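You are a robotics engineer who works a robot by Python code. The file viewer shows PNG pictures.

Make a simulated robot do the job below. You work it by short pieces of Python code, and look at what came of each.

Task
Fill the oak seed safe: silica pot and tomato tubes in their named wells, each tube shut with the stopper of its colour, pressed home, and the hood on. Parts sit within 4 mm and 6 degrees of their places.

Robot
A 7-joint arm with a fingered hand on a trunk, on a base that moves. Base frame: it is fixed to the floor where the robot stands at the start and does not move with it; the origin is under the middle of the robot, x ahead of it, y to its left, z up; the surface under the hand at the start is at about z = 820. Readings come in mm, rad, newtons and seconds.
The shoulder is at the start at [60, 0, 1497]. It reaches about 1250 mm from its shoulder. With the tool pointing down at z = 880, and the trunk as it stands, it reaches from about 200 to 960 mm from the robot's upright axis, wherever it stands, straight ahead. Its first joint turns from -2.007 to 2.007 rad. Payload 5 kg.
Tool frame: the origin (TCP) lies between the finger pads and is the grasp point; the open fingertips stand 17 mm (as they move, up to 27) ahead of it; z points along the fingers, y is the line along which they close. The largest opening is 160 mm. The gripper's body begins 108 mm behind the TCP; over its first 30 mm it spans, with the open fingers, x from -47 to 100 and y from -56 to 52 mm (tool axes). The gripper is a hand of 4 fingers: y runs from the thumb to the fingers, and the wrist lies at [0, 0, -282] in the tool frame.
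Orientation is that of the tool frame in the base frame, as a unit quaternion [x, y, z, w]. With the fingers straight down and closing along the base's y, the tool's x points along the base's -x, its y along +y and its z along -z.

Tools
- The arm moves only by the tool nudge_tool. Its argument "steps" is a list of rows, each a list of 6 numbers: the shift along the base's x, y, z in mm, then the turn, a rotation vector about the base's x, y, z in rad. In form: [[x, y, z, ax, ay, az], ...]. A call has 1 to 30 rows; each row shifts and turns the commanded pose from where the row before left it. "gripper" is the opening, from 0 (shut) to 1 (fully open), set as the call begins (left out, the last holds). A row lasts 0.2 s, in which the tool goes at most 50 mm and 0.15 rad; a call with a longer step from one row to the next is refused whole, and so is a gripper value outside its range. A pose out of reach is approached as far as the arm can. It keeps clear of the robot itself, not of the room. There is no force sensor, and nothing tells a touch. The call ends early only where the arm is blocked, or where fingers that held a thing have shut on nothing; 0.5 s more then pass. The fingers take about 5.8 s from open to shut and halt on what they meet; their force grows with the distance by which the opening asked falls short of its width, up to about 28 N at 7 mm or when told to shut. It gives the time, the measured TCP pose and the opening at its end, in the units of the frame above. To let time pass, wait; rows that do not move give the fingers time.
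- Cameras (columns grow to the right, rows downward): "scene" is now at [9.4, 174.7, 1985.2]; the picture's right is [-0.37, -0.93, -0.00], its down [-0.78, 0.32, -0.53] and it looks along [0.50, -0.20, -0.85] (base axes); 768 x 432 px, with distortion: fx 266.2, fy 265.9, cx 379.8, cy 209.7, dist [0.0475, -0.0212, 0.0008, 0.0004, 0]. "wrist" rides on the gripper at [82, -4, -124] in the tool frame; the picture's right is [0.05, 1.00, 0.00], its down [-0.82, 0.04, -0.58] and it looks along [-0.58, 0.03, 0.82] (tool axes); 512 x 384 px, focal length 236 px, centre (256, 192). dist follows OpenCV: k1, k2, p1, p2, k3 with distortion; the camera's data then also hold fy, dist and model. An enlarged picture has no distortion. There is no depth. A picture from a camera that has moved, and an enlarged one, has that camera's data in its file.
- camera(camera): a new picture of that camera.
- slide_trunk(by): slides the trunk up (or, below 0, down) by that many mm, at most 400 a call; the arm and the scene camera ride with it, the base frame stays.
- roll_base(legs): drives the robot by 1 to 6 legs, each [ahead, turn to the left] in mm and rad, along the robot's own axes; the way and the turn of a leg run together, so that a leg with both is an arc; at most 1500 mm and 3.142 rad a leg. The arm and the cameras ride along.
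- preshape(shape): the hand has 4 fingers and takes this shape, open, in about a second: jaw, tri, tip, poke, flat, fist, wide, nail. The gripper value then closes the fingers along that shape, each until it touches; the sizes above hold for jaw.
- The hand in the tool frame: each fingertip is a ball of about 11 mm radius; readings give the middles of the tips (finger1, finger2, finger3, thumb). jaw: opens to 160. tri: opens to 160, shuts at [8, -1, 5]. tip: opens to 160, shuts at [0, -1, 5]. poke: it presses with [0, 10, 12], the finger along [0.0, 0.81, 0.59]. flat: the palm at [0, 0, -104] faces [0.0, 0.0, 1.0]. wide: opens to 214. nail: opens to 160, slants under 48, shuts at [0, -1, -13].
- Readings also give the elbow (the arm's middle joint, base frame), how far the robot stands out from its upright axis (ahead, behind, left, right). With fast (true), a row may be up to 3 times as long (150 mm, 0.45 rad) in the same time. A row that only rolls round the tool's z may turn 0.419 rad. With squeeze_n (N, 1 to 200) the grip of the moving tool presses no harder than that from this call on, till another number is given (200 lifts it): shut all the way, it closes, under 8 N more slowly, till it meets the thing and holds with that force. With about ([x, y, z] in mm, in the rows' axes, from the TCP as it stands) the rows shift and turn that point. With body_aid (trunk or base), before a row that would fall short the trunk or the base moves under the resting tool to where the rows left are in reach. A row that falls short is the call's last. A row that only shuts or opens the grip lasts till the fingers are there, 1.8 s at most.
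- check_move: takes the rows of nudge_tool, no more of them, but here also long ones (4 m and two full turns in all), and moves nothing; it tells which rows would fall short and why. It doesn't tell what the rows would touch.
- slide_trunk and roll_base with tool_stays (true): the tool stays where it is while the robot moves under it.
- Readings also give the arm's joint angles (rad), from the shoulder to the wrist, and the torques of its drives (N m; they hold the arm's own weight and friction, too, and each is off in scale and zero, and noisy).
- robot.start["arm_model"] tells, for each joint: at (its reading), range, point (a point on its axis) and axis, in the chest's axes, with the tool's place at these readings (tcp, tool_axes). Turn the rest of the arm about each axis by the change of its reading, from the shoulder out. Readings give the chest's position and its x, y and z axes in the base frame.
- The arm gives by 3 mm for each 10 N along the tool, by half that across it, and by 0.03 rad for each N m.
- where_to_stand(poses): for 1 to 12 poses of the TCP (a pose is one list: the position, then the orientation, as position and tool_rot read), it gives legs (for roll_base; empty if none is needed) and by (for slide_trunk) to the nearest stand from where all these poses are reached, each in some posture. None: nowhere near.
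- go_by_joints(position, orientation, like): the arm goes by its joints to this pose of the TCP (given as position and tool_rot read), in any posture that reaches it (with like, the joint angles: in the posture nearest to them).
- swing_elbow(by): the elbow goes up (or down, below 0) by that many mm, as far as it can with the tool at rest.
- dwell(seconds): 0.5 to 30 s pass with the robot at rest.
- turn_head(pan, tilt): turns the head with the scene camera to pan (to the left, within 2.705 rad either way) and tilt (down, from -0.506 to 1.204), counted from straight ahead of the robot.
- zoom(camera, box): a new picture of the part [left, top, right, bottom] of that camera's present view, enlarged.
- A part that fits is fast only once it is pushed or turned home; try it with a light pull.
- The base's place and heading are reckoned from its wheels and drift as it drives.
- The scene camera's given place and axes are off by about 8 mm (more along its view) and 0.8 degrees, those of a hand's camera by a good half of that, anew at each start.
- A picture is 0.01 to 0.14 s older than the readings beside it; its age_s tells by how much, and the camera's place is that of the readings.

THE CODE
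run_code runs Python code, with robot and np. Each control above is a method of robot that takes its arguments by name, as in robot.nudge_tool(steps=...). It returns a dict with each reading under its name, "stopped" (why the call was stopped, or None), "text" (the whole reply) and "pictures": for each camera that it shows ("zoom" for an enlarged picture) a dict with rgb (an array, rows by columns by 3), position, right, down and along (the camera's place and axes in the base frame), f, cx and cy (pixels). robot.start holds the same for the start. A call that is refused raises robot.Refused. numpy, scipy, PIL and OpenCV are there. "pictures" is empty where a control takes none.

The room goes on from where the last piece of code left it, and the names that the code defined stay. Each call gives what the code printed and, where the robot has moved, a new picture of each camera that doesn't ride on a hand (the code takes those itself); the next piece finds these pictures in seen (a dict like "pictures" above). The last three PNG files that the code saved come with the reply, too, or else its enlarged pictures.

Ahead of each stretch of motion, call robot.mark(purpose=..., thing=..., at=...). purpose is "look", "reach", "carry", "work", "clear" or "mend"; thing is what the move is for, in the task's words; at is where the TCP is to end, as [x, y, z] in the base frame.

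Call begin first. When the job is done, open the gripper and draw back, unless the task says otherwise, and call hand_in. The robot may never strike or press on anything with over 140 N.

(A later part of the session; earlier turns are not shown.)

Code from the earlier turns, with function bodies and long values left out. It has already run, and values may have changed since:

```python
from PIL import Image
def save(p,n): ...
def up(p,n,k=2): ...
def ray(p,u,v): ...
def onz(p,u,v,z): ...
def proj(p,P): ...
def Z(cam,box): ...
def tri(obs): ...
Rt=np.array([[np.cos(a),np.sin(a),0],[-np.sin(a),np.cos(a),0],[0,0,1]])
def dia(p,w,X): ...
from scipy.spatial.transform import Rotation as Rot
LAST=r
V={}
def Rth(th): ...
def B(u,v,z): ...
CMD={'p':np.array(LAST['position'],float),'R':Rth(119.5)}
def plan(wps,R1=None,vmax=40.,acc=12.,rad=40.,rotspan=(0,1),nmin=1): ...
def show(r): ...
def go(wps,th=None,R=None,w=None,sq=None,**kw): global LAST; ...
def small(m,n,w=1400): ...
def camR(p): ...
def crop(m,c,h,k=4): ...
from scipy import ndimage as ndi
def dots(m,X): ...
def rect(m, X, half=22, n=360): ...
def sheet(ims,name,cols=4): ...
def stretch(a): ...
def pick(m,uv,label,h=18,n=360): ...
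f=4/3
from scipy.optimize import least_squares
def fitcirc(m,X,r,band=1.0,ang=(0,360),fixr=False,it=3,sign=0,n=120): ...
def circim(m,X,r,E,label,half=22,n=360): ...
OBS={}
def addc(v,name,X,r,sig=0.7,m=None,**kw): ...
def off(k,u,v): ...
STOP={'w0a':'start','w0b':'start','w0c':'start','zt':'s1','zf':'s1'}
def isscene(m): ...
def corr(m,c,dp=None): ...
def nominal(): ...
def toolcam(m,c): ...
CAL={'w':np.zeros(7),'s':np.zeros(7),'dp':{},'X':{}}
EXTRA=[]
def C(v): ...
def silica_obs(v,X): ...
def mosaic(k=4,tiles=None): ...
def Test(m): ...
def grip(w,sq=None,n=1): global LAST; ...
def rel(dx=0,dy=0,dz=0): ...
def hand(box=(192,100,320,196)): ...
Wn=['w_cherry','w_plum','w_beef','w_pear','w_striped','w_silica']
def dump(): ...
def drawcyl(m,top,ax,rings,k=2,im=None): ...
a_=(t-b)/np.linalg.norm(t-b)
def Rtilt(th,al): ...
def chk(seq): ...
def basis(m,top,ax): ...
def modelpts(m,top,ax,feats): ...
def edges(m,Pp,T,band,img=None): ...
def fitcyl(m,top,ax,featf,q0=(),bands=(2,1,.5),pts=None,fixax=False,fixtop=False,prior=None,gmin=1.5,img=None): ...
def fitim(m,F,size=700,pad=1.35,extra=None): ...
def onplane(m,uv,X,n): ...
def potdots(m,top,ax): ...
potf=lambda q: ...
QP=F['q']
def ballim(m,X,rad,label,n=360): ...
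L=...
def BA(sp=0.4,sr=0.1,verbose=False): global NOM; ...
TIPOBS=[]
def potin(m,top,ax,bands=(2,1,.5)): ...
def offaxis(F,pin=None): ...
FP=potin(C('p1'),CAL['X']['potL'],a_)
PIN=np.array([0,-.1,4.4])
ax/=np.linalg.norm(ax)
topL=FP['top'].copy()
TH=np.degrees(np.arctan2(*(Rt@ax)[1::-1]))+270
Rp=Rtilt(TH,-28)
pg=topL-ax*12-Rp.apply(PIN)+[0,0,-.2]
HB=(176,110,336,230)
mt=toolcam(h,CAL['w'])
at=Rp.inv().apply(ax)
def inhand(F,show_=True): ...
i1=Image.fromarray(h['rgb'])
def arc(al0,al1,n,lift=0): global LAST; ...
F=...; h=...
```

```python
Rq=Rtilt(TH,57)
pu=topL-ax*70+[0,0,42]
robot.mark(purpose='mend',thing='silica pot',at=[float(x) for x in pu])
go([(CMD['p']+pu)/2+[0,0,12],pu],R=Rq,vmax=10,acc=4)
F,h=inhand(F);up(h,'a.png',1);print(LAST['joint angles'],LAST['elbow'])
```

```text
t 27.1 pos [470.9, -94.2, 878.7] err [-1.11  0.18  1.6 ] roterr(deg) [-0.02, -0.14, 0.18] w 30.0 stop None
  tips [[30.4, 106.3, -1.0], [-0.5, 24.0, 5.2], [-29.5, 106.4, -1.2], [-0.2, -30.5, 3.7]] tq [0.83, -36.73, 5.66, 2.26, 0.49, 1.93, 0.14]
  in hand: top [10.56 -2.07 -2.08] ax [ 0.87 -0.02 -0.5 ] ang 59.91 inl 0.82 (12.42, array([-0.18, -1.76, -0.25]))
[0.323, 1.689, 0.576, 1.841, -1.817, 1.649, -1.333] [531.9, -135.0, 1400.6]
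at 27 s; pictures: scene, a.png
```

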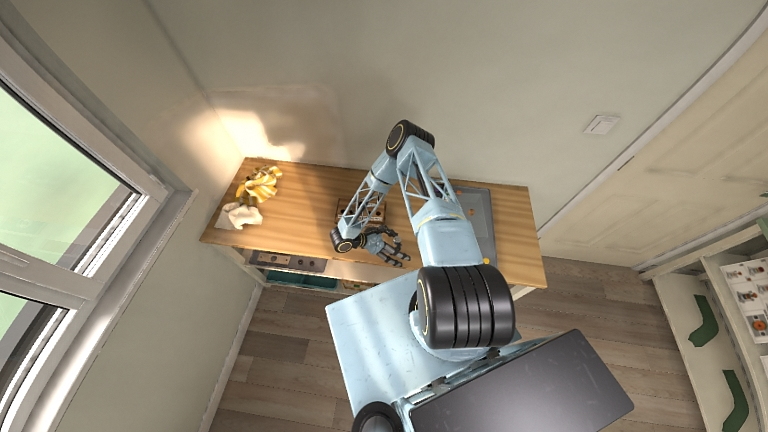

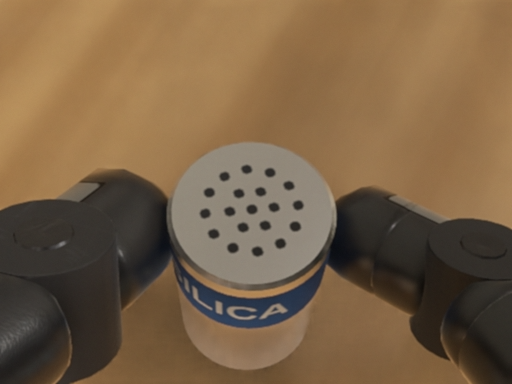

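```python
def upright(R,axt):
    a=R.apply(axt);v=np.cross(a,[0,0,1]);s=np.linalg.norm(v);return Rot.from_rotvec(v/s*np.arctan2(s,a[2]))*R
ws=CAL['X']['w_silica']
for th in (300,312,325):
    R=upright(Rtilt(th,60),F['ax']);bot=F['top']-56*F['ax'];p=ws-R.apply(bot)
    chk([(rel(0,0,55),CMD['R']),(p+[0,0,40],R),(p+[0,0,-28],R),(p+[0,0,60],R),(B(600,100,1000),Rth(135))]);print(th,p,Rt@(p+[0,0,-28]+R.apply([-30,100,2])))
for k,(u,v) in {'c_fl':(233,118),'c_nr':(1273,677),'c_nl':(142,605),'l_fr':(1362,175),'l_fl':(204,104)}.items(): print(k,Rt@onz(C('z7'),u/2,v/2,858.9 if k[0]=='c' else 848))
```

```text
would fall short: row 2, 3, 4, 5 (row 2: the arm would meet the robot's body; short by 18.0 mm and 0.105 rad; another posture of the arm reaches the last pose; with body_aid the robot looks for a place from which the rows are in reach)
fingertips at the last pose, as now bent (base frame): [[513.0, -113.0, 1002.0], [564.0, -185.0, 996.0], [571.0, -97.0, 1002.0], [578.0, -236.0, 998.0]]
300 [730.27 -16.63 904.7 ] [682.03 252.26 848.1 ]
would fall short: row 2, 3, 4, 5 (row 2: the arm would meet the robot's body; short by 43.0 mm and 0.279 rad; another posture of the arm reaches the last pose; with body_aid the robot looks for a place from which the rows are in reach)
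fingertips at the last pose, as now bent (base frame): [[513.0, -113.0, 1002.0], [564.0, -185.0, 996.0], [571.0, -97.0, 1002.0], [578.0, -236.0, 998.0]]
312 [730.75 -17.32 904.7 ] [701.26 261.88 848.1 ]
would fall short: row 2, 3, 4, 5 (row 2: the arm would meet the robot's body; short by 65.0 mm and 0.506 rad; another posture of the arm reaches the last pose; with body_aid the robot looks for a place from which the rows are in reach)
fingertips at the last pose, as now bent (base frame): [[513.0, -113.0, 1002.0], [564.0, -185.0, 996.0], [571.0, -97.0, 1002.0], [578.0, -236.0, 998.0]]
325 [731.42 -17.92 904.7 ] [719.33 276.57 848.1 ]
c_fl [664.08 465.16 858.9 ]
c_nr [557.17 227.52 858.9 ]
c_nl [543.74 457.97 858.9 ]
l_fr [688.24 225.01 848.  ]
l_fl [674.02 475.17 848.  ]
at 27 s; pictures: scene
```

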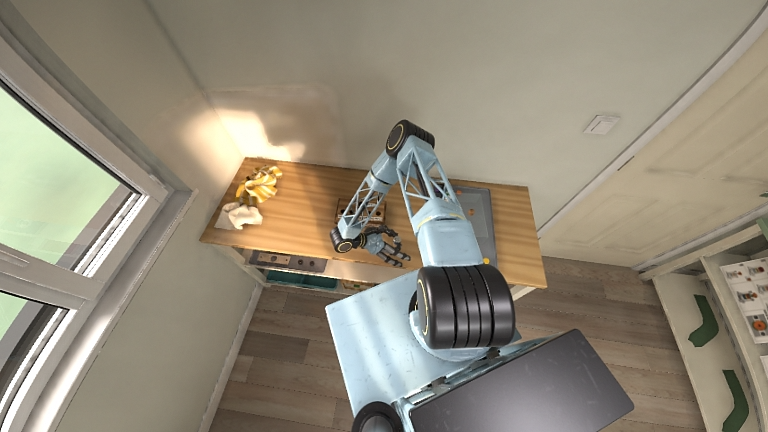

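```python
for th in (312,325):
    R=upright(Rtilt(th,60),F['ax']);p=ws-R.apply(bot)
    chk([(rel(0,0,55),CMD['R']),(p+[-100,-30,40],CMD['R']),(p+[0,0,40],R),(p+[0,0,-28],R),(p+[0,0,60],R),(p+[0,0,80],Rth(th)),(B(600,200,1000),Rth(220)),(B(600,100,1000),Rth(135))])
```

```text
would fall short: row 3, 4, 5, 6, 7, 8 (row 3: the arm would meet the robot's body; short by 17.0 mm and 0.314 rad; another posture of the arm reaches the last pose; with body_aid the robot looks for a place from which the rows are in reach)
fingertips at the last pose, as now bent (base frame): [[513.0, -113.0, 1002.0], [564.0, -185.0, 996.0], [571.0, -97.0, 1002.0], [578.0, -236.0, 998.0]]
would fall short: row 3, 4, 5, 6, 7, 8 (row 3: the arm would meet the robot's body; short by 27.0 mm and 0.541 rad; another posture of the arm reaches the last pose; with body_aid the robot looks for a place from which the rows are in reach)
fingertips at the last pose, as now bent (base frame): [[513.0, -113.0, 1002.0], [564.0, -185.0, 996.0], [571.0, -97.0, 1002.0], [578.0, -236.0, 998.0]]
at 27 s; pictures: scene
```

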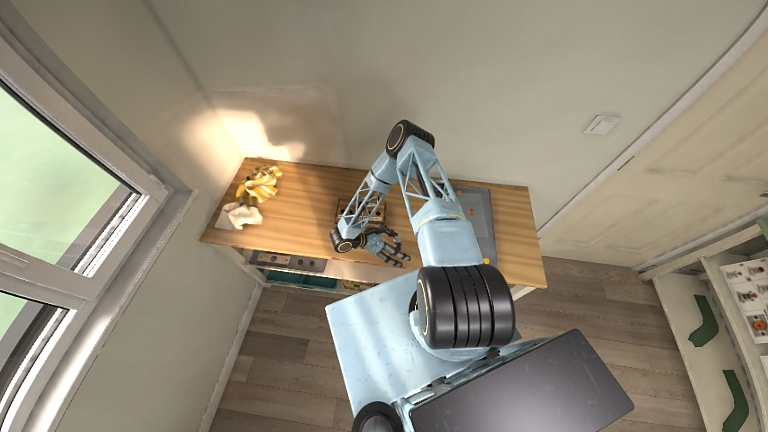

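```python
def correction(h,axt,ptool,target):
    # new commanded pose so that the tool-frame point ptool goes to target and axt to vertical
    p,R=Test(h);R=Rot.from_matrix(R);R2=upright(R,axt);dR=R2*R.inv();p2=target-R2.apply(ptool)
    return CMD['p']+(p2-p),dR*CMD['R']
p,R=Test(h);bw=p+R@bot;print(bw,R@F['ax'],p-CMD['p'])
spot=np.array([bw[0],bw[1],818.0])
q,S=correction(h,F['ax'],bot,spot)
robot.mark(purpose='mend',thing='silica pot',at=[float(x) for x in q])
go([q],R=S,acc=2.5,vmax=6,rotspan=(0,.7))
F,h=inhand(F);p,R=Test(h);print('bottom',p+R@(F['top']-56*F['ax']),R@F['ax']);up(h,'a.png',2)
```

```text
[473.69 -94.77 832.93] [ 0.01 -0.05  1.  ] [0.47 0.89 1.76]
t 28.5 pos [471.0, -90.6, 864.8] err [-0.65  1.4   2.77] roterr(deg) [0.14, -0.1, 0.2] w 30.4 stop None
  tips [[30.4, 110.0, -2.5], [-0.5, 24.0, 5.2], [-30.7, 109.1, -4.2], [-0.2, -30.5, 3.7]] tq [-0.15, -35.37, 6.51, 3.62, 0.56, 1.3, 0.12]
  in hand: top [10.92 -1.82 -2.36] ax [ 0.87 -0.02 -0.5 ] ang 59.99 inl 0.92 (12.86, array([-0.22, -1.51, -0.33]))
bottom [473.95 -95.98 819.92] [ 0. -0.  1.]
at 28 s; pictures: scene, a.png
```

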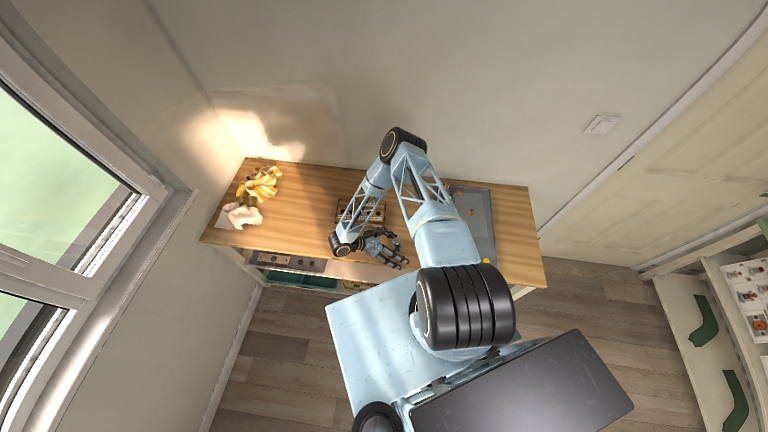

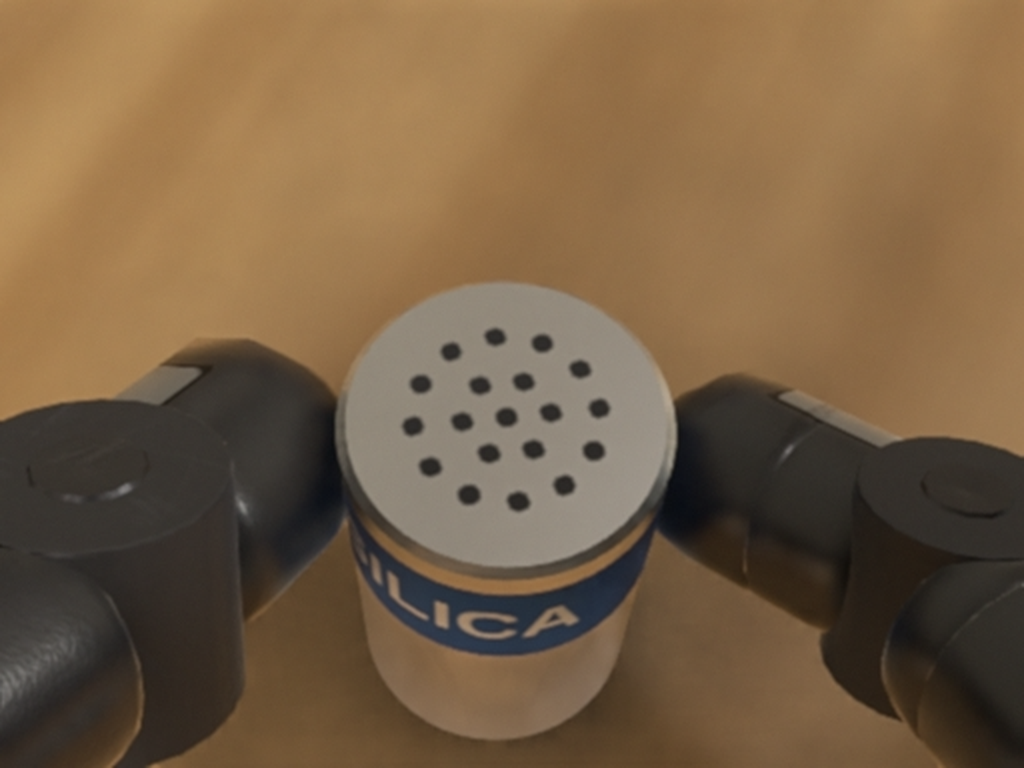

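```python
topw=p+R@F['top']
robot.mark(purpose='mend',thing='silica pot',at=[float(topw[0]),float(topw[1]),871])
grip(54,n=2)
CMD['p']=CMD['p']+[0,.7,1.0]
go([topw+[0,0,-4.6]],th=135,vmax=1,acc=.35)
h=hand(HB);mt=toolcam(h,CAL['w']);F=potin(mt,[0,0,-4.6],[0,0,-1]);print(F['top'],F['ax'],F['inl'],offaxis(F));p,R=Test(h);print(p-CMD['p'],p+R@F['top'],topw);up(h,'a.png',2)
```

```text
t 30.0 pos [471.2, -90.7, 864.4] err [-0.45  1.3   2.37] roterr(deg) [0.14, -0.1, 0.2] w 53.9 stop None
  tips [[30.6, 119.7, -10.5], [0.7, 37.9, 7.5], [-30.0, 123.3, -12.9], [0.4, -39.9, 3.6]] tq [0.96, -35.08, 6.56, 2.16, 0.58, 1.69, 0.21]
t 33.1 pos [472.7, -94.9, 872.1] err [-1.3   1.21  0.78] roterr(deg) [-0.08, -0.24, -0.33] w 53.6 stop None
  tips [[29.6, 125.4, -14.8], [0.7, 37.9, 7.5], [-30.0, 123.3, -12.9], [0.4, -39.9, 3.6]] tq [-0.19, -32.94, 10.4, 4.1, 0.08, -0.09, 0.11]
[-1.07  1.53 -3.77] [-0. -0. -1.] 0.9344262295081968 (8.17, array([-1.07,  1.66, -0.01]))
[-1.31  1.23  0.11] [473.31 -93.11 875.2 ] [474.   -96.11 875.92]
at 33 s; pictures: scene, a.png
```

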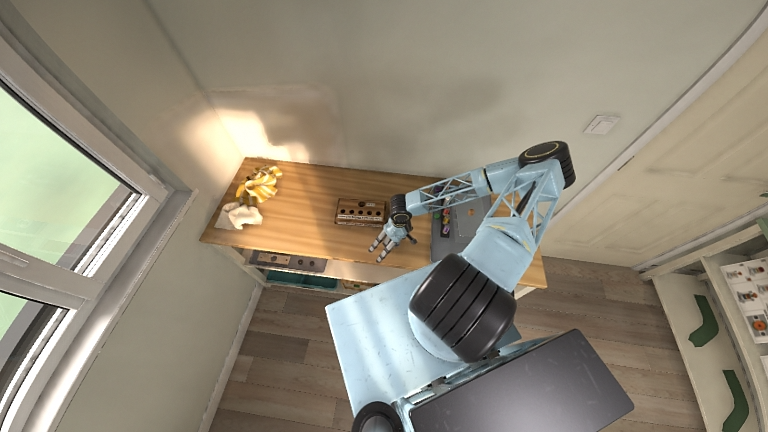

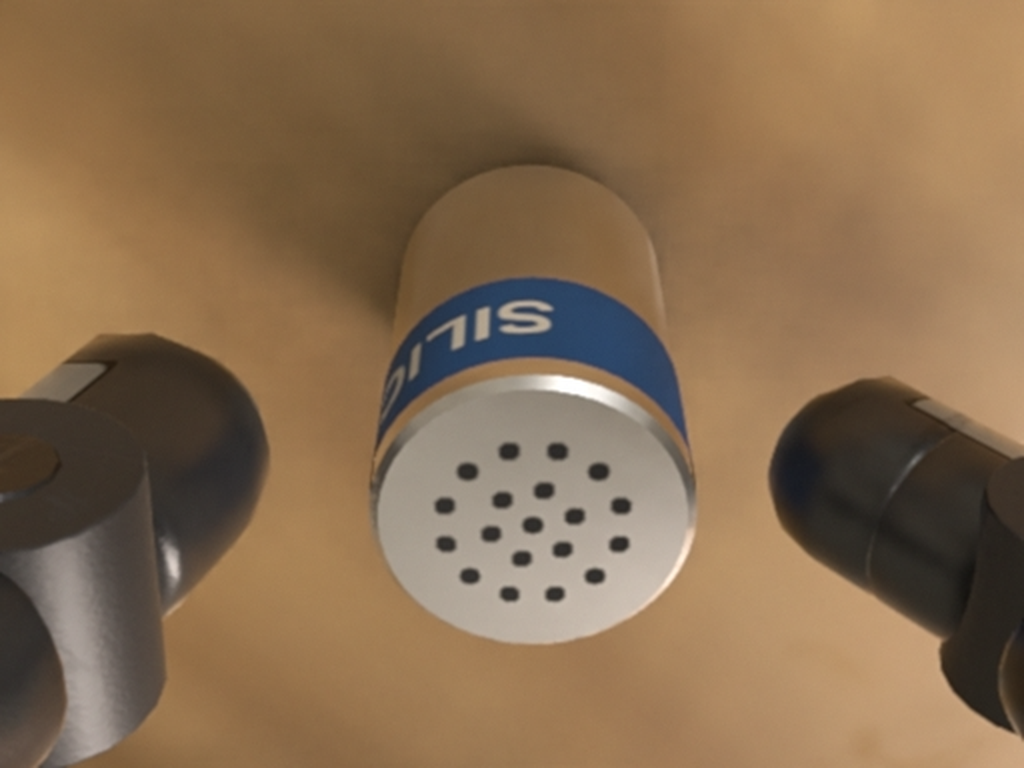

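```python
def close(dtool,sq=6):
    global LAST
    d=CMD['R'].apply(dtool);LAST=robot.nudge_tool(steps=[[*map(float,d),0,0,0],[0]*6,[0]*6],gripper=0,squeeze_n=sq);CMD['p']=CMD['p']+d;show(LAST)
CMD['p']=CMD['p']+[-1,1,0]
close([-1.05,2.2,.6]);F,h=inhand(F)
assert abs(offaxis(F)[1][0])<1.3
R2=upright(Rth(135),F['ax']);bot=F['top']-56*F['ax'];q=ws+[0,0,14]-R2.apply(bot)
robot.mark(purpose='carry',thing='silica pot',at=[float(q[0]),float(q[1]),879])
go([rel(0,0,75),q+[0,0,22],q],R=R2,rad=[40,20],vmax=35,acc=9)
V['p3']=mosaic();F,h=inhand(F);small(V['p3'],'a.png',1536)
```

```text
t 34.2 pos [473.1, -92.8, 870.6] err [-0.33 -0.09 -0.12] roterr(deg) [-0.24, 0.08, -0.1] w 30.4 stop None
  tips [[29.6, 125.4, -14.8], [0.1, 25.7, 6.7], [-30.0, 123.3, -12.9], [0.3, -28.2, 4.4]] tq [0.74, -32.27, 10.28, 6.31, 0.14, -0.14, 0.18]
  in hand: top [-0.28  0.01 -5.12] ax [ 0.   -0.01 -1.  ] ang 0.05 inl 0.94 (9.52, array([-0.29,  0.16, -0.  ]))
t 37.2 pos [734.1, -14.8, 922.4] err [ 0.61  0.01 -1.39] roterr(deg) [0.06, 0.23, 0.01] w 31.0 stop None
  tips [[30.0, 97.2, 3.7], [-0.4, 25.1, 6.1], [-29.7, 93.9, 3.9], [0.3, -28.2, 4.4]] tq [1.09, -41.09, 14.68, 0.14, -0.01, -0.18, 0.26]
  in hand: top [-0.28  0.16 -5.56] ax [ 0.    0.01 -1.  ] ang 0.15 inl 0.93 (9.96, array([-0.3 ,  0.16,  0.  ]))
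at 37 s; pictures: scene, a.png
```

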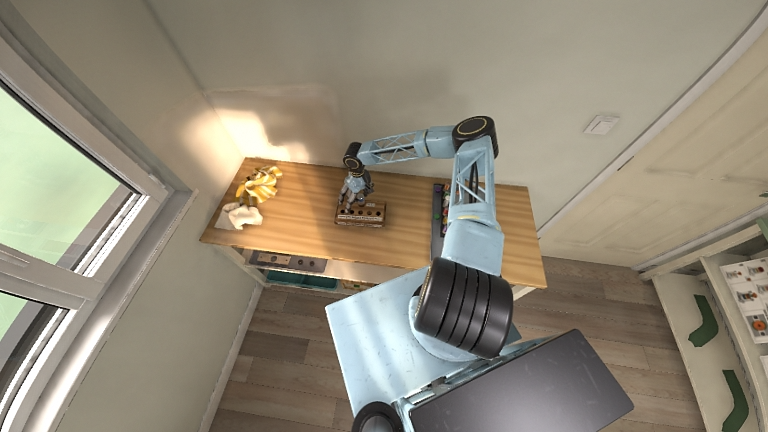

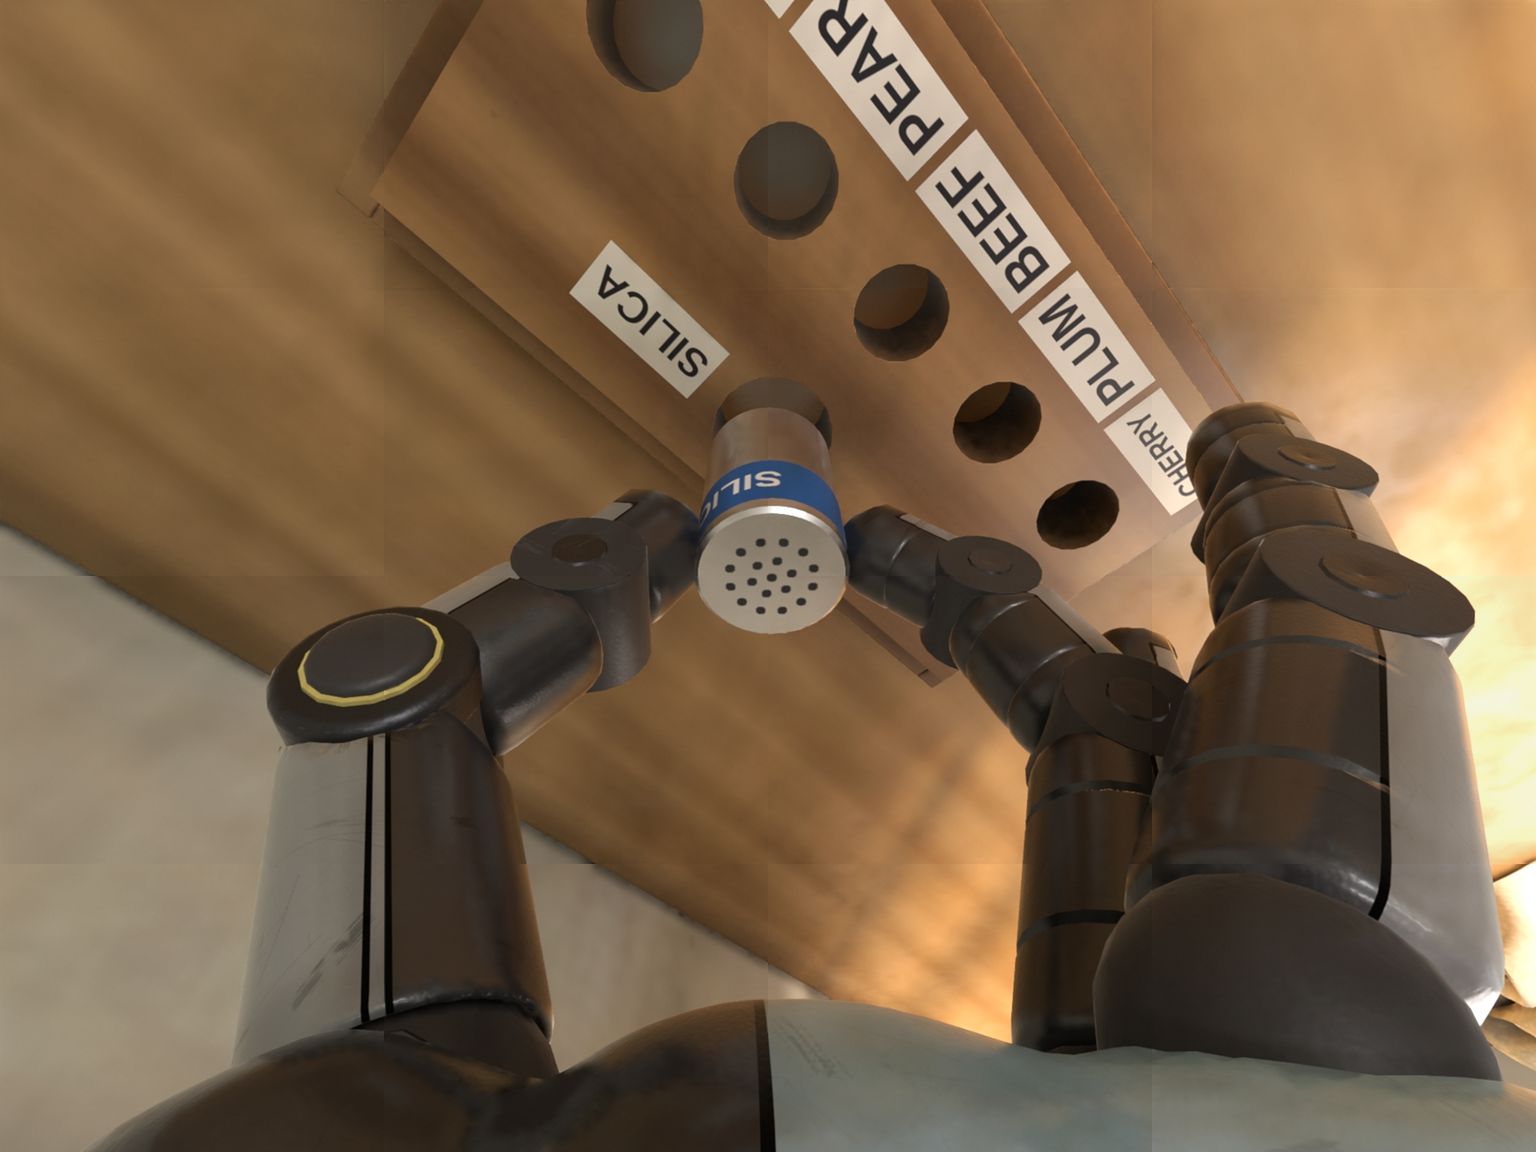

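```python
X=CAL['X'];ev=(X['w_pear']-X['w_striped']);ev[2]=0;ev/=np.linalg.norm(ev);eu=np.cross(ev,[0,0,1])
m=C('p3');ims=[];got={}
for i,k in enumerate(Wn):
    X0=ws if k=='w_silica' else X['w_striped']+ev*44.05*(4-i);r0=17.65 if k=='w_silica' else 12.65
    ang={'w_silica':(125,265),'w_striped':(-90,110)}.get(k,(0,360))
    Xc,r_,E,res=fitcirc(m,X0,r0,band=3.5,ang=ang,it=4);got[k]=Xc;print(k,Xc,Xc-X0,round(r_,2),round(res,2));ims.append(circim(m,Xc,r_,E,k))
    OBS['p3',k]=(*proj(m,Xc),.5)
sheet(ims,'a.png',3)
G=np.array([got[k] for k in Wn]);print(np.linalg.norm(np.diff(G[:5],axis=0),axis=1),(G[5]-G[2])@eu,(G[5]-G[2])@ev)
Fw=potin(m,ws+[0,0,69],[0,0,1]);print(Fw['top'],Fw['ax'],'bottom-well',Fw['top']-56*Fw['ax']-got['w_silica'])
```

```text
w_cherry [726.56  85.45 858.9 ] [-2.01 -0.34  0.  ] 12.61 0.03
w_plum [707.18  46.02 858.9 ] [-1.92 -0.26  0.  ] 12.6 0.03
w_beef [687.79   6.61 858.9 ] [-1.82 -0.17  0.  ] 12.61 0.03
w_pear [668.48 -32.74 858.9 ] [-1.66 -0.01  0.  ] 12.63 0.03
w_striped [649.1  -72.09 858.9 ] [-1.55  0.15  0.  ] 12.66 0.03
w_silica [731.42 -14.93 858.91] [-2.33 -0.22  0.  ] 17.48 0.07
[43.94 43.92 43.84 43.86] 48.65374292379468 -0.02084746989995731
[734.17 -14.08 927.83] [-0.    0.02  1.  ] bottom-well [ 2.92 -0.12 12.92]
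at 37 s; pictures: a.png
```

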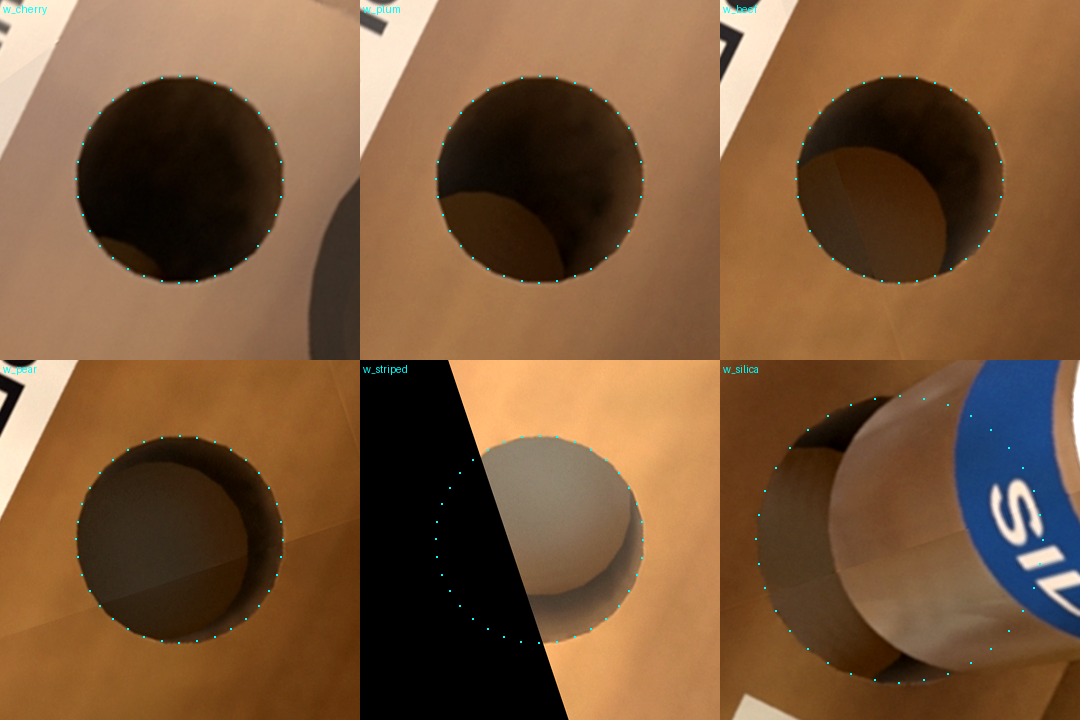

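```python
WB={k:np.array([0,88-44*i,0.]) for i,k in enumerate(Wn[:5])};WB['w_silica']=np.array([49.,0,0])
BLK={'o':got['w_beef']+[.1,.1,-.45],'R':Rot.from_euler('z',np.arctan2(*(G[0]-G[4])[1::-1])-np.pi/2)}
print(np.degrees(BLK['R'].as_rotvec()))
for u,v in [(976,129),(916,189),(1014,313),(1071,260),(611,240),(569,292),(688,398),(729,354),(370,194)]: print(BLK['R'].inv().apply(onz(m,u*f,v*f,858.7)-BLK['o']))
def blockpts(lq,skip=()):
    Pp=[];T=[];I=[]
    def seg(a,b,n,i):
        a,b=np.array(a,float),np.array(b,float);s=np.linspace(.1,.9,n)[:,None];Pp.append(a+(b-a)*s);T.append(np.tile((b-a)/np.linalg.norm(b-a),(n,1)));I.extend([i]*n)
    def rectl(u0,u1,v0,v1,z):
        seg((u0,v0,z),(u0,v1,z),12,1);seg((u1,v0,z),(u1,v1,z),12,1);seg((u0,v0,z),(u1,v0,z),6,1);seg((u0,v1,z),(u1,v1,z),6,1)
    for k,c in WB.items():
        if k not in skip:
            a=np.linspace(0,2*np.pi,37)[:-1];Pp.append(c+(17.63 if k=='w_silica' else 12.65)*np.stack([np.cos(a),np.sin(a),0*a],1));T.append(np.stack([-np.sin(a),np.cos(a),0*a],1));I.extend([0]*36)
        if k!='w_silica': rectl(lq[0],lq[1],c[1]-lq[2],c[1]+lq[2],lq[7])
    rectl(lq[3],lq[4],lq[5],lq[6],lq[7])
    return np.concatenate(Pp),np.concatenate(T),np.array(I)
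def fitblock(m,skip=(),bands=None,free=False,o=None):
    global LQ
    o=BLK['o'].copy() if o is None else o.copy();R=BLK['R'];lq=LQ.copy();pxmm=m['f']/np.linalg.norm(o-m['position']);H,W=m['rgb'].shape[:2]
    Pb,T,I=blockpts(lq,skip)
    gimg=m['rgb'].astype(np.float32).mean(2);gm=np.minimum(ndi.gaussian_gradient_magnitude(gimg,2),5)
    best=max(((ndi.map_coordinates(gm,(proj(m,o+[dx,dy,0]+R.apply(Pb))-.5).T[::-1],order=1).sum(),dx,dy) for dx in np.arange(-5,5.1,.5) for dy in np.arange(-5,5.1,.5)));o+=[best[1],best[2],0]
    for bnd in bands or (1.1,.7,.4):
        Pb,T,I=blockpts(lq,skip);E,n,g=edges(m,o+R.apply(Pb),R.apply(T),max(2,bnd*pxmm));ok=(g>4)&(E.min(1)>8)&(E[:,0]<W-8)&(E[:,1]<H-8)
        def un(x): return o+x[:3],Rot.from_rotvec(x[3:6])*R,(lq+x[6:] if free else lq)
        def fun(x,raw=False):
            oo,RR,l=un(x);e=((proj(m,oo+RR.apply(blockpts(l,skip)[0] if free else Pb))-E)*n).sum(1)*ok/.7
            if raw: return e*.7
            return np.r_[np.sign(e)*np.sqrt(np.log1p(e*e/(1+bnd)**2))*(1+bnd),RR.apply([0,0,1])[:2]/np.radians(.3),x*1e-3]
        S=least_squares(fun,np.zeros(14 if free else 6),x_scale='jac');e=fun(S.x,True);o,R,lq=un(S.x)
    if free: LQ=lq
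    print('  block',o,'rot',np.degrees((R*BLK['R'].inv()).as_rotvec()),'inl',int((ok&(np.abs(e)<1)).sum()),'/',len(e),'med',round(float(np.median(np.abs(e[ok]))),2))
    return dict(o=o,R=R,W={k:o+R.apply(c) for k,c in WB.items()},n=R.apply([0,0,1]))
```

```text
[  0.     0.   -26.18]
[-38.92 -20.51   0.25]
[-21.36 -20.68   0.25]
[-21.44  20.88   0.25]
[-39.2   20.1    0.25]
[ 40.03 -66.41   0.25]
[ 57.86 -66.57   0.25]
[ 57.68 -25.3    0.25]
[ 40.15 -25.57   0.25]
[  73.38 -114.7     0.25]
at 37 s; pictures: none, as the robot has not moved
```

```python
LQ=np.array([-39.1,-21.4,20.5,40.1,57.8,-66.5,-25.4,.3])
Bk=fitblock(m,free=True);print(LQ);BLK.update(o=Bk['o'],R=Rot.from_euler('z',Bk['R'].as_euler('xyz')[2]))
Bk=fitblock(m);print('bottom-well',Fw['top']-56*Fw['ax']-Bk['W']['w_silica'],'tilt',np.degrees(Fw['ax']-Bk['n']))
_=fitblock(C('m1'));_=fitblock(C('z7'))
Fm=potin(toolcam(V['p3'],CAL['w']),F['top'],F['ax']);print(Fm['top'],np.degrees(Fm['ax']),F['top'],np.degrees(F['ax']));fitim(toolcam(V['p3'],CAL['w']),Fm).save('a.png')
```

```text
block [687.94   6.79 858.26] rot [0.17 0.13 0.03] inl 348 / 432 med 0.02
[-39.   -20.91  20.56  40.07  58.24 -66.58 -25.39   0.19]
  block [687.94   6.79 858.26] rot [ 0.18  0.13 -0.  ] inl 348 / 432 med 0.02
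bottom-well [ 2.42 -0.23 13.75] tilt [-0.3   1.16 -0.01]
  block [689.46   6.63 859.58] rot [ 0.13 -0.1  -0.05] inl 159 / 432 med 0.24
  block [688.45   7.21 860.96] rot [ 0.1   0.07 -0.05] inl 432 / 432 med 0.01
[-0.28  0.17 -5.54] [  0.14   0.62 -57.29] [-0.28  0.16 -5.56] [  0.15   0.62 -57.29]
at 37 s; pictures: a.png
```

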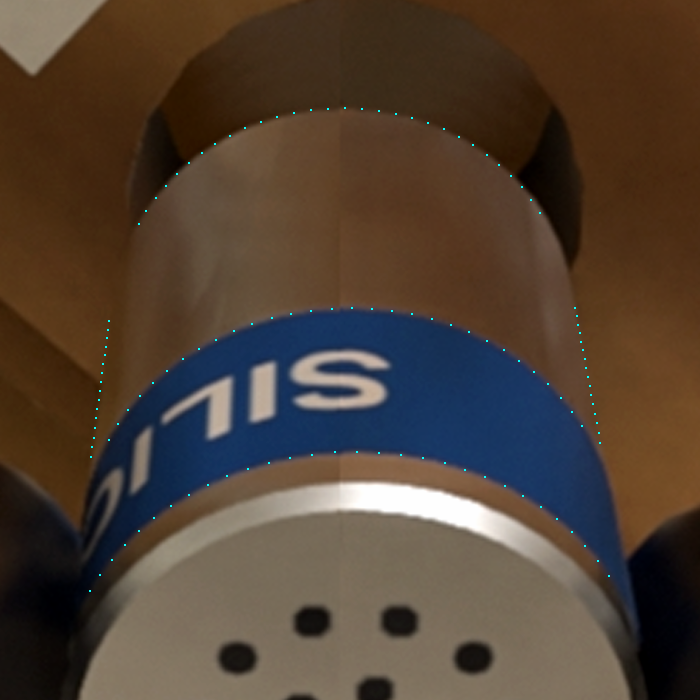

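```python
def CW(m): return corr(m,CAL['w'])
def aligned(mraw,pt,ax,target,n):
    p,_=Test(mraw);v=np.cross(ax,n);s=np.linalg.norm(v);dR=Rot.from_rotvec(v/s*np.arctan2(s,ax@n))
    return CMD['p']+(target+dR.apply(p-pt)-p),dR*CMD['R']
TOP=[(0,0),(0,1),(0,2),(0,3),(1,0),(1,1),(1,2),(1,3),(2,1),(2,2)]
def lookblock(skip=()):
    mr=mosaic(tiles=TOP);m=CW(mr);Bk=fitblock(m,skip);return mr,m,Bk
def toworld(mr,F):
    p,R=Test(mr);return dict(F,top=p+R@F['top'],ax=R@F['ax'])
q,S=aligned(V['p3'],Fw['top']-56*Fw['ax'],Fw['ax'],Bk['W']['w_silica']+[0,0,2.5],Bk['n'])
go([q+[0,0,4],q],R=S,acc=3,vmax=5,rad=4)
mr,m,Bk=lookblock();F,h=inhand(F);Fw=toworld(mr,F);print('bottom-well',Fw['top']-56*Fw['ax']-Bk['W']['w_silica'],'tilt',np.degrees(Fw['ax']-Bk['n']));up(h,'a.png',2)
```

```text
t 38.4 pos [730.8, -15.8, 911.2] err [-0.54 -0.19 -1.35] roterr(deg) [-0.17, -0.06, 0.02] w 31.0 stop None
  tips [[30.0, 97.2, 3.7], [-0.4, 25.1, 6.1], [-29.7, 93.9, 3.9], [0.3, -28.2, 4.4]] tq [0.06, -40.23, 13.77, 0.09, -0.02, -0.19, 0.2]
  block [688.01   5.28 858.37] rot [ 0.11  0.05 -0.01] inl 341 / 432 med 0.06
  in hand: top [-0.27  0.17 -5.56] ax [ 0.    0.01 -1.  ] ang 0.18 inl 0.94 (9.96, array([-0.3 ,  0.16,  0.  ]))
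bottom-well [ 0.32 -1.16  2.82] tilt [-0.24  0.22 -0.  ]
at 38 s; pictures: scene, a.png
```

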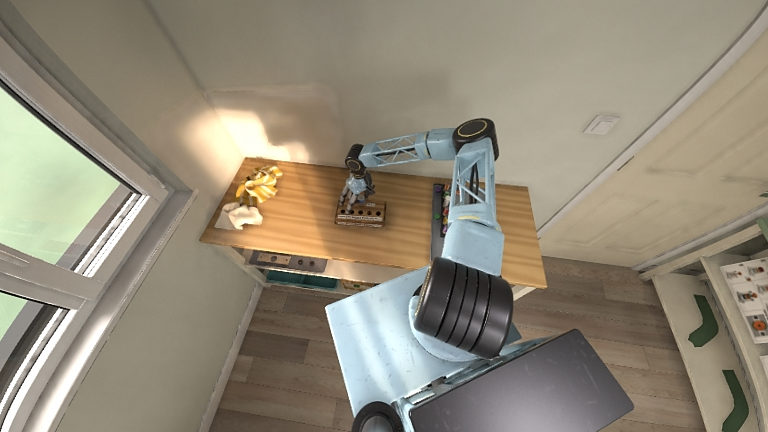

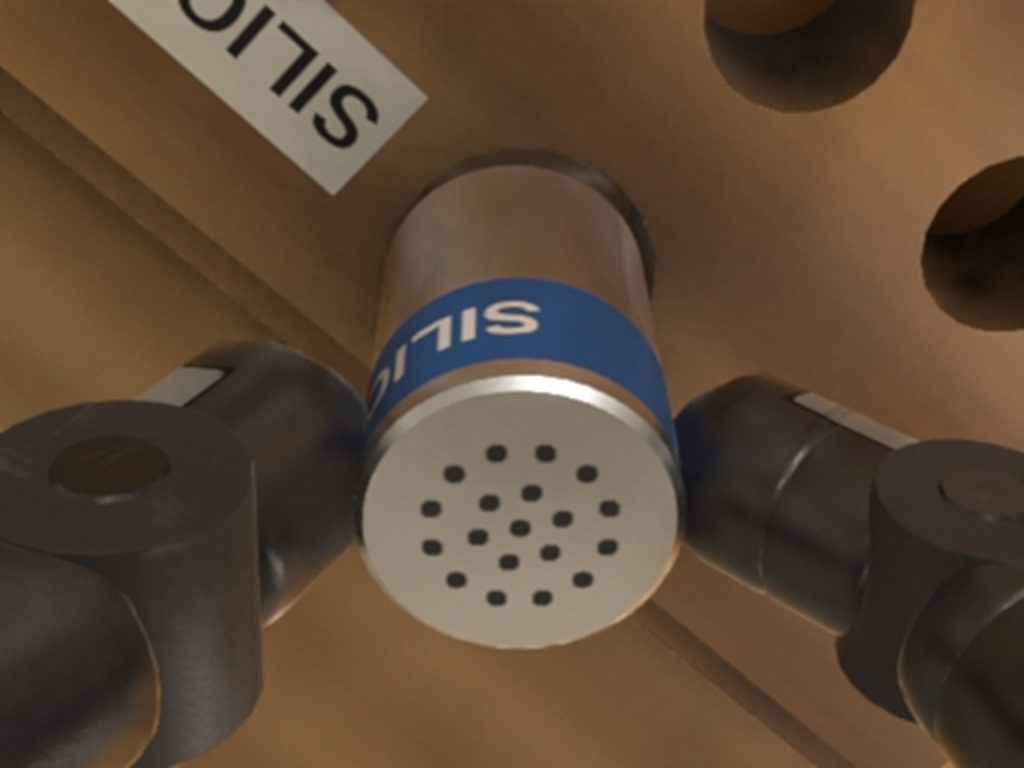

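```python
go([rel(-.3,1.15,-.8),rel(-.3,1.15,-8)],acc=1.5,vmax=3,rad=.5)
mr,m,Bk=lookblock(('w_silica',));F,h=inhand(F);Fw=toworld(mr,F);e=Fw['top']-56*Fw['ax']-Bk['W']['w_silica'];print('bottom-well',e,'tilt',np.degrees(Fw['ax']-Bk['n']));up(h,'a.png',2)
```

```text
t 39.7 pos [730.8, -15.5, 904.3] err [-0.24 -1.04 -0.25] roterr(deg) [-0.19, 0.05, 0.02] w 31.0 stop None
  tips [[30.0, 97.2, 3.7], [-0.4, 25.1, 6.1], [-29.7, 93.9, 3.9], [0.3, -28.2, 4.4]] tq [2.02, -39.19, 14.31, -0.4, 0.08, -0.04, 0.18]
  block [687.38   5.15 858.53] rot [0.14 0.05 0.1 ] inl 326 / 396 med 0.01
  in hand: top [-0.34  0.17 -5.45] ax [ 0.01  0.01 -1.  ] ang 0.46 inl 0.75 (9.85, array([-0.42,  0.16, -0.  ]))
bottom-well [-0.17  0.46 -5.36] tilt [-0.49  0.17 -0.  ]
at 40 s; pictures: scene, a.png
```

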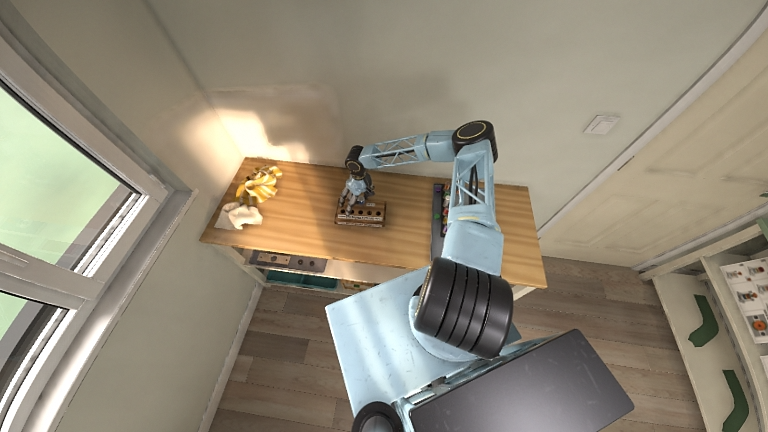

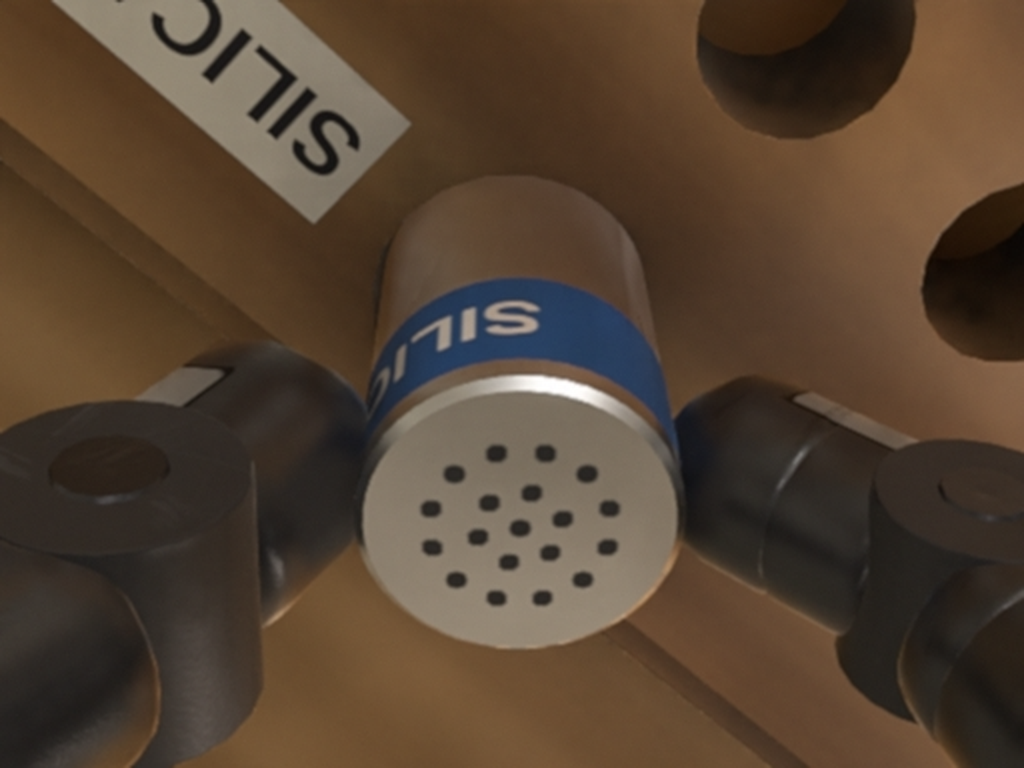

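```python
go([rel(.25,-.4,-25.5)],acc=3,vmax=7)
F2,h=inhand(F)
robot.mark(purpose='clear',thing='silica pot',at=[float(x) for x in rel(0,0,50)])
grip(42,n=1)
mr,m,Bk=lookblock(('w_silica',));V['p4']=mr
pts,c=potdots(m,Bk['W']['w_silica']+[0,0,24],np.array([0,0,1.]));Fs=fitcyl(m,c,[0,0,1],lambda q:potf(QP)[:2],pts=pts);print(Fs['top']-Bk['W']['w_silica'],np.degrees(Fs['ax']))
small(mr,'a.png',1200)
mt=toolcam(V['s1'],CAL['w'])
for nm,(u,v),x in [('thumb dip',(529,553),14),('thumb dip edge',(599,553),14),('thumb pip',(324,664),19),('thumb pip edge',(215,705),16),('finger dip',(1036,570),11.5),('edge',(1091,580),11.5),('finger pip',(1180,716),13),('edge',(1100,700),13)]:
    print(nm,onplane(mt,np.array([[u*f,v*f]]),np.array([x,0,0.]),np.array([1.,0,0])))
```

```text
t 41.3 pos [730.7, -15.0, 880.3] err [-0.59 -0.14  1.25] roterr(deg) [-0.19, 0.05, 0.02] w 31.0 stop None
  tips [[30.0, 97.2, 3.7], [-0.4, 25.1, 6.1], [-29.7, 93.9, 3.9], [0.3, -28.2, 4.4]] tq [0.35, -40.01, 13.85, 0.62, -0.13, 0.0, 0.21]
  in hand: top [-0.22  0.19 -5.61] ax [ 0.01  0.   -1.  ] ang 0.3 inl 0.46 (10.01, array([-0.27,  0.25, -0.  ]))
t 42.4 pos [730.8, -15.0, 880.5] err [-0.49 -0.14  1.45] roterr(deg) [-0.17, -0.06, 0.02] w 40.7 stop None
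  tips [[30.4, 97.5, 3.1], [0.0, 31.3, 6.8], [-30.2, 96.4, 3.9], [0.1, -34.2, 4.6]] tq [0.97, -39.51, 13.0, 1.14, 0.11, -0.09, 0.1]
  block [688.25   6.43 858.18] rot [0.13 0.17 0.  ] inl 278 / 396 med 0.11
[-0.08  0.66 24.17] [ 0.09 -0.18 57.3 ]
thumb dip [[ 14.   -46.05 -21.14]]
thumb dip edge [[ 14.   -33.29 -20.09]]
thumb pip [[ 19.   -63.55 -58.04]]
thumb pip edge [[ 16.   -76.05 -63.61]]
finger dip [[ 11.5   52.15 -15.47]]
edge [[ 11.5   62.29 -18.12]]
finger pip [[ 13.    61.33 -55.75]]
edge [[ 13.    50.03 -52.98]]
at 42 s; pictures: scene, a.png
```

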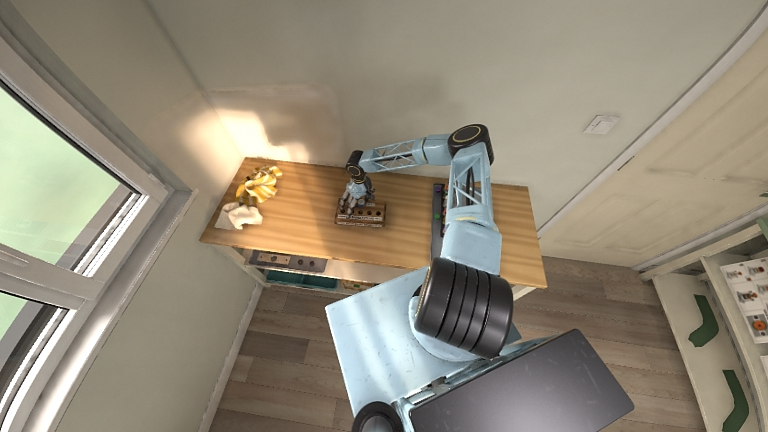

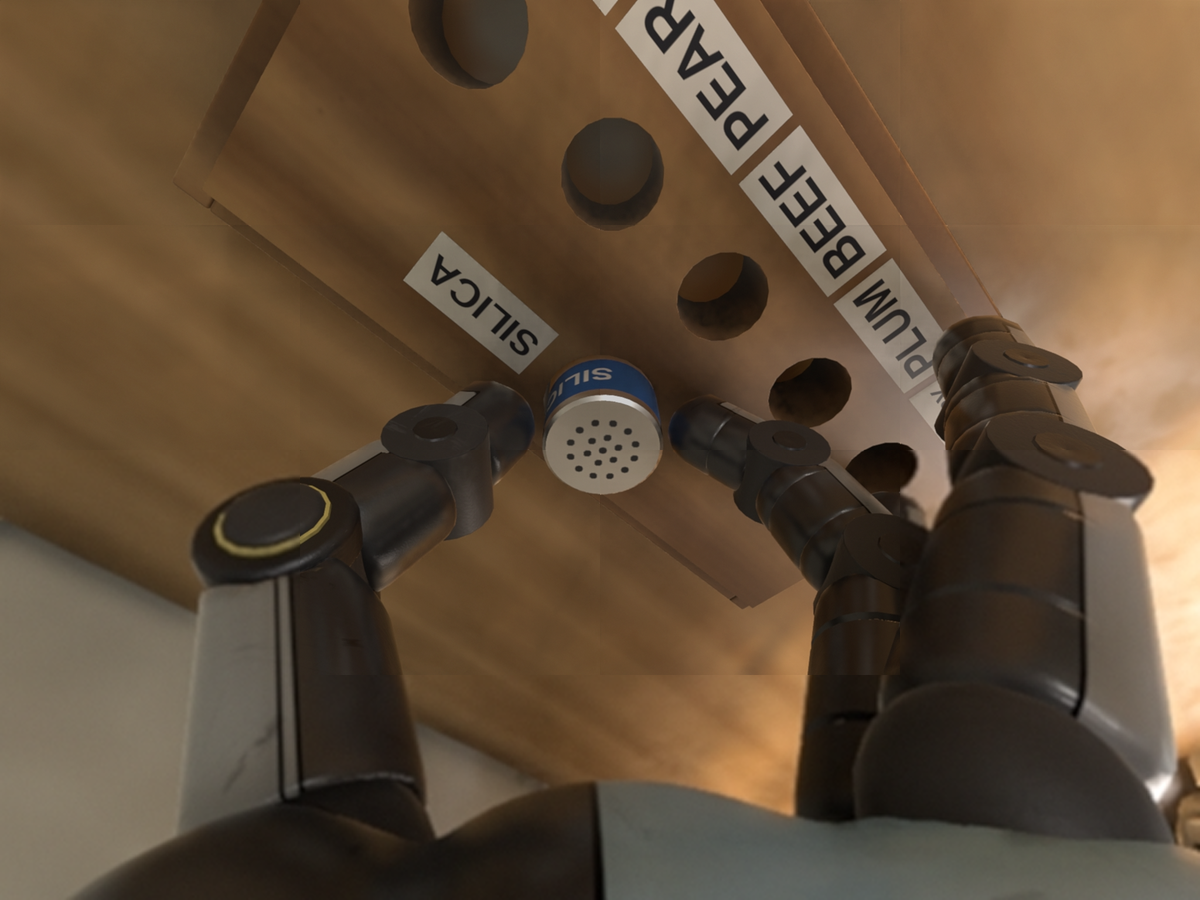

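```python
tubef=lambda q:[('ring',0,q[0],-65,65),('ring',q[1],q[0],-65,65),('sil',2,q[1]-2,q[0])]
pe=Rt@CAL['X']['pepper'];TU={k:B(pe[0]+50.2*i,pe[1]-.3*i,896) for k,i in dict(beef=2,striped=1,cherry=-1,pear=-2,plum=-3).items()}
UP=np.array([0,0,1.]);ims=[];res={}
def coarse(m,top,ax,feats,rng=4,step=.7):
    gm=np.minimum(np.sqrt(sum(ndi.gaussian_gradient_magnitude(m['rgb'][...,c].astype(np.float32),2)**2 for c in range(3))),10)
    Pp=modelpts(m,top,ax,feats)[0];g=np.arange(-rng,rng+.01,step)
    d=top-m['position'];d/=np.linalg.norm(d);e1=np.cross(d,ax);e1/=np.linalg.norm(e1);e2=np.cross(d,e1)
    _,a,b=max((ndi.map_coordinates(gm,(proj(m,Pp+a*e1+b*e2)-.5).T[::-1],order=1).sum(),a,b) for a in g for b in g);return top+a*e1+b*e2
for v,k in [('s1','beef'),('s1','striped'),('m1','beef'),('m1','striped'),('m1','cherry'),('start','beef'),('z4','beef'),('z4','cherry'),('z5','pear'),('z5','plum')]:
    m=C(v);t0=coarse(m,TU[k],UP,tubef([12.1,40]));d=(t0-m['position']);d/=np.linalg.norm(d)
    Ft=fitcyl(m,t0,UP,tubef,[12.1,40],fixax=True,bands=(2,1,.5),prior=lambda tp,a,q:(tp-t0)@d/.01);res[v,k]=Ft
    print(v,k,Rt@Ft['top'],Ft['q'],round(Ft['inl'],2));ims.append(fitim(m,Ft,360,1.7))
sheet(ims,'a.png')
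for k in ('beef','striped','cherry'):
    X_,e=tri([(C(v),*proj(C(v),Ft['top'])) for (v,kk),Ft in res.items() if kk==k]);print(k,Rt@X_,e)
for k,(v,u,w) in {'tfl':('z4',608,342),'tnl':('z5',700,633),'tnr':('z5',1300,657)}.items(): print(k,Rt@onz(C(v),u/2,w/2,899))
print('s1 tfl',Rt@onz(C('s1'),1259*f,283*f,899.4),'s2',Rt@onz(C('s2'),1522*f,291*f,899.4))
```

```text
s1 beef [805.91 -75.31 895.05] [12.29 37.76] 0.97
s1 striped [756.04 -75.37 895.1 ] [12.12 37.69] 0.93
m1 beef [806.09 -74.03 894.34] [12.2  37.72] 0.82
m1 striped [756.02 -73.54 894.4 ] [11.98 37.78] 0.86
m1 cherry [656.14 -72.83 894.72] [12.03 37.73] 0.77
start beef [805.84 -75.   894.8 ] [12.31 37.69] 0.94
z4 beef [805.73 -74.25 894.98] [12.21 36.4 ] 0.71
z4 cherry [655.36 -73.59 895.34] [12.17 38.02] 0.88
z5 pear [605.25 -73.48 895.48] [12.28 38.03] 0.78
z5 plum [553.91 -72.8  894.77] [12.19 34.61] 0.66
beef [806.4  -74.42 894.11] [0.2, 0.1, 0.2, 0.0]
striped [756.5  -74.34 893.73] [0.0, 0.0]
cherry [656.39 -73.91 893.82] [0.0, 0.0]
tfl [ 749.9 -107.1  899. ]
tnl [ 509.77 -123.53  899.  ]
tnr [ 521.01 -253.01  899.  ]
s1 tfl [ 749.75 -103.84  899.4 ] s2 [ 749.49 -106.58  899.4 ]
at 42 s; pictures: a.png
```

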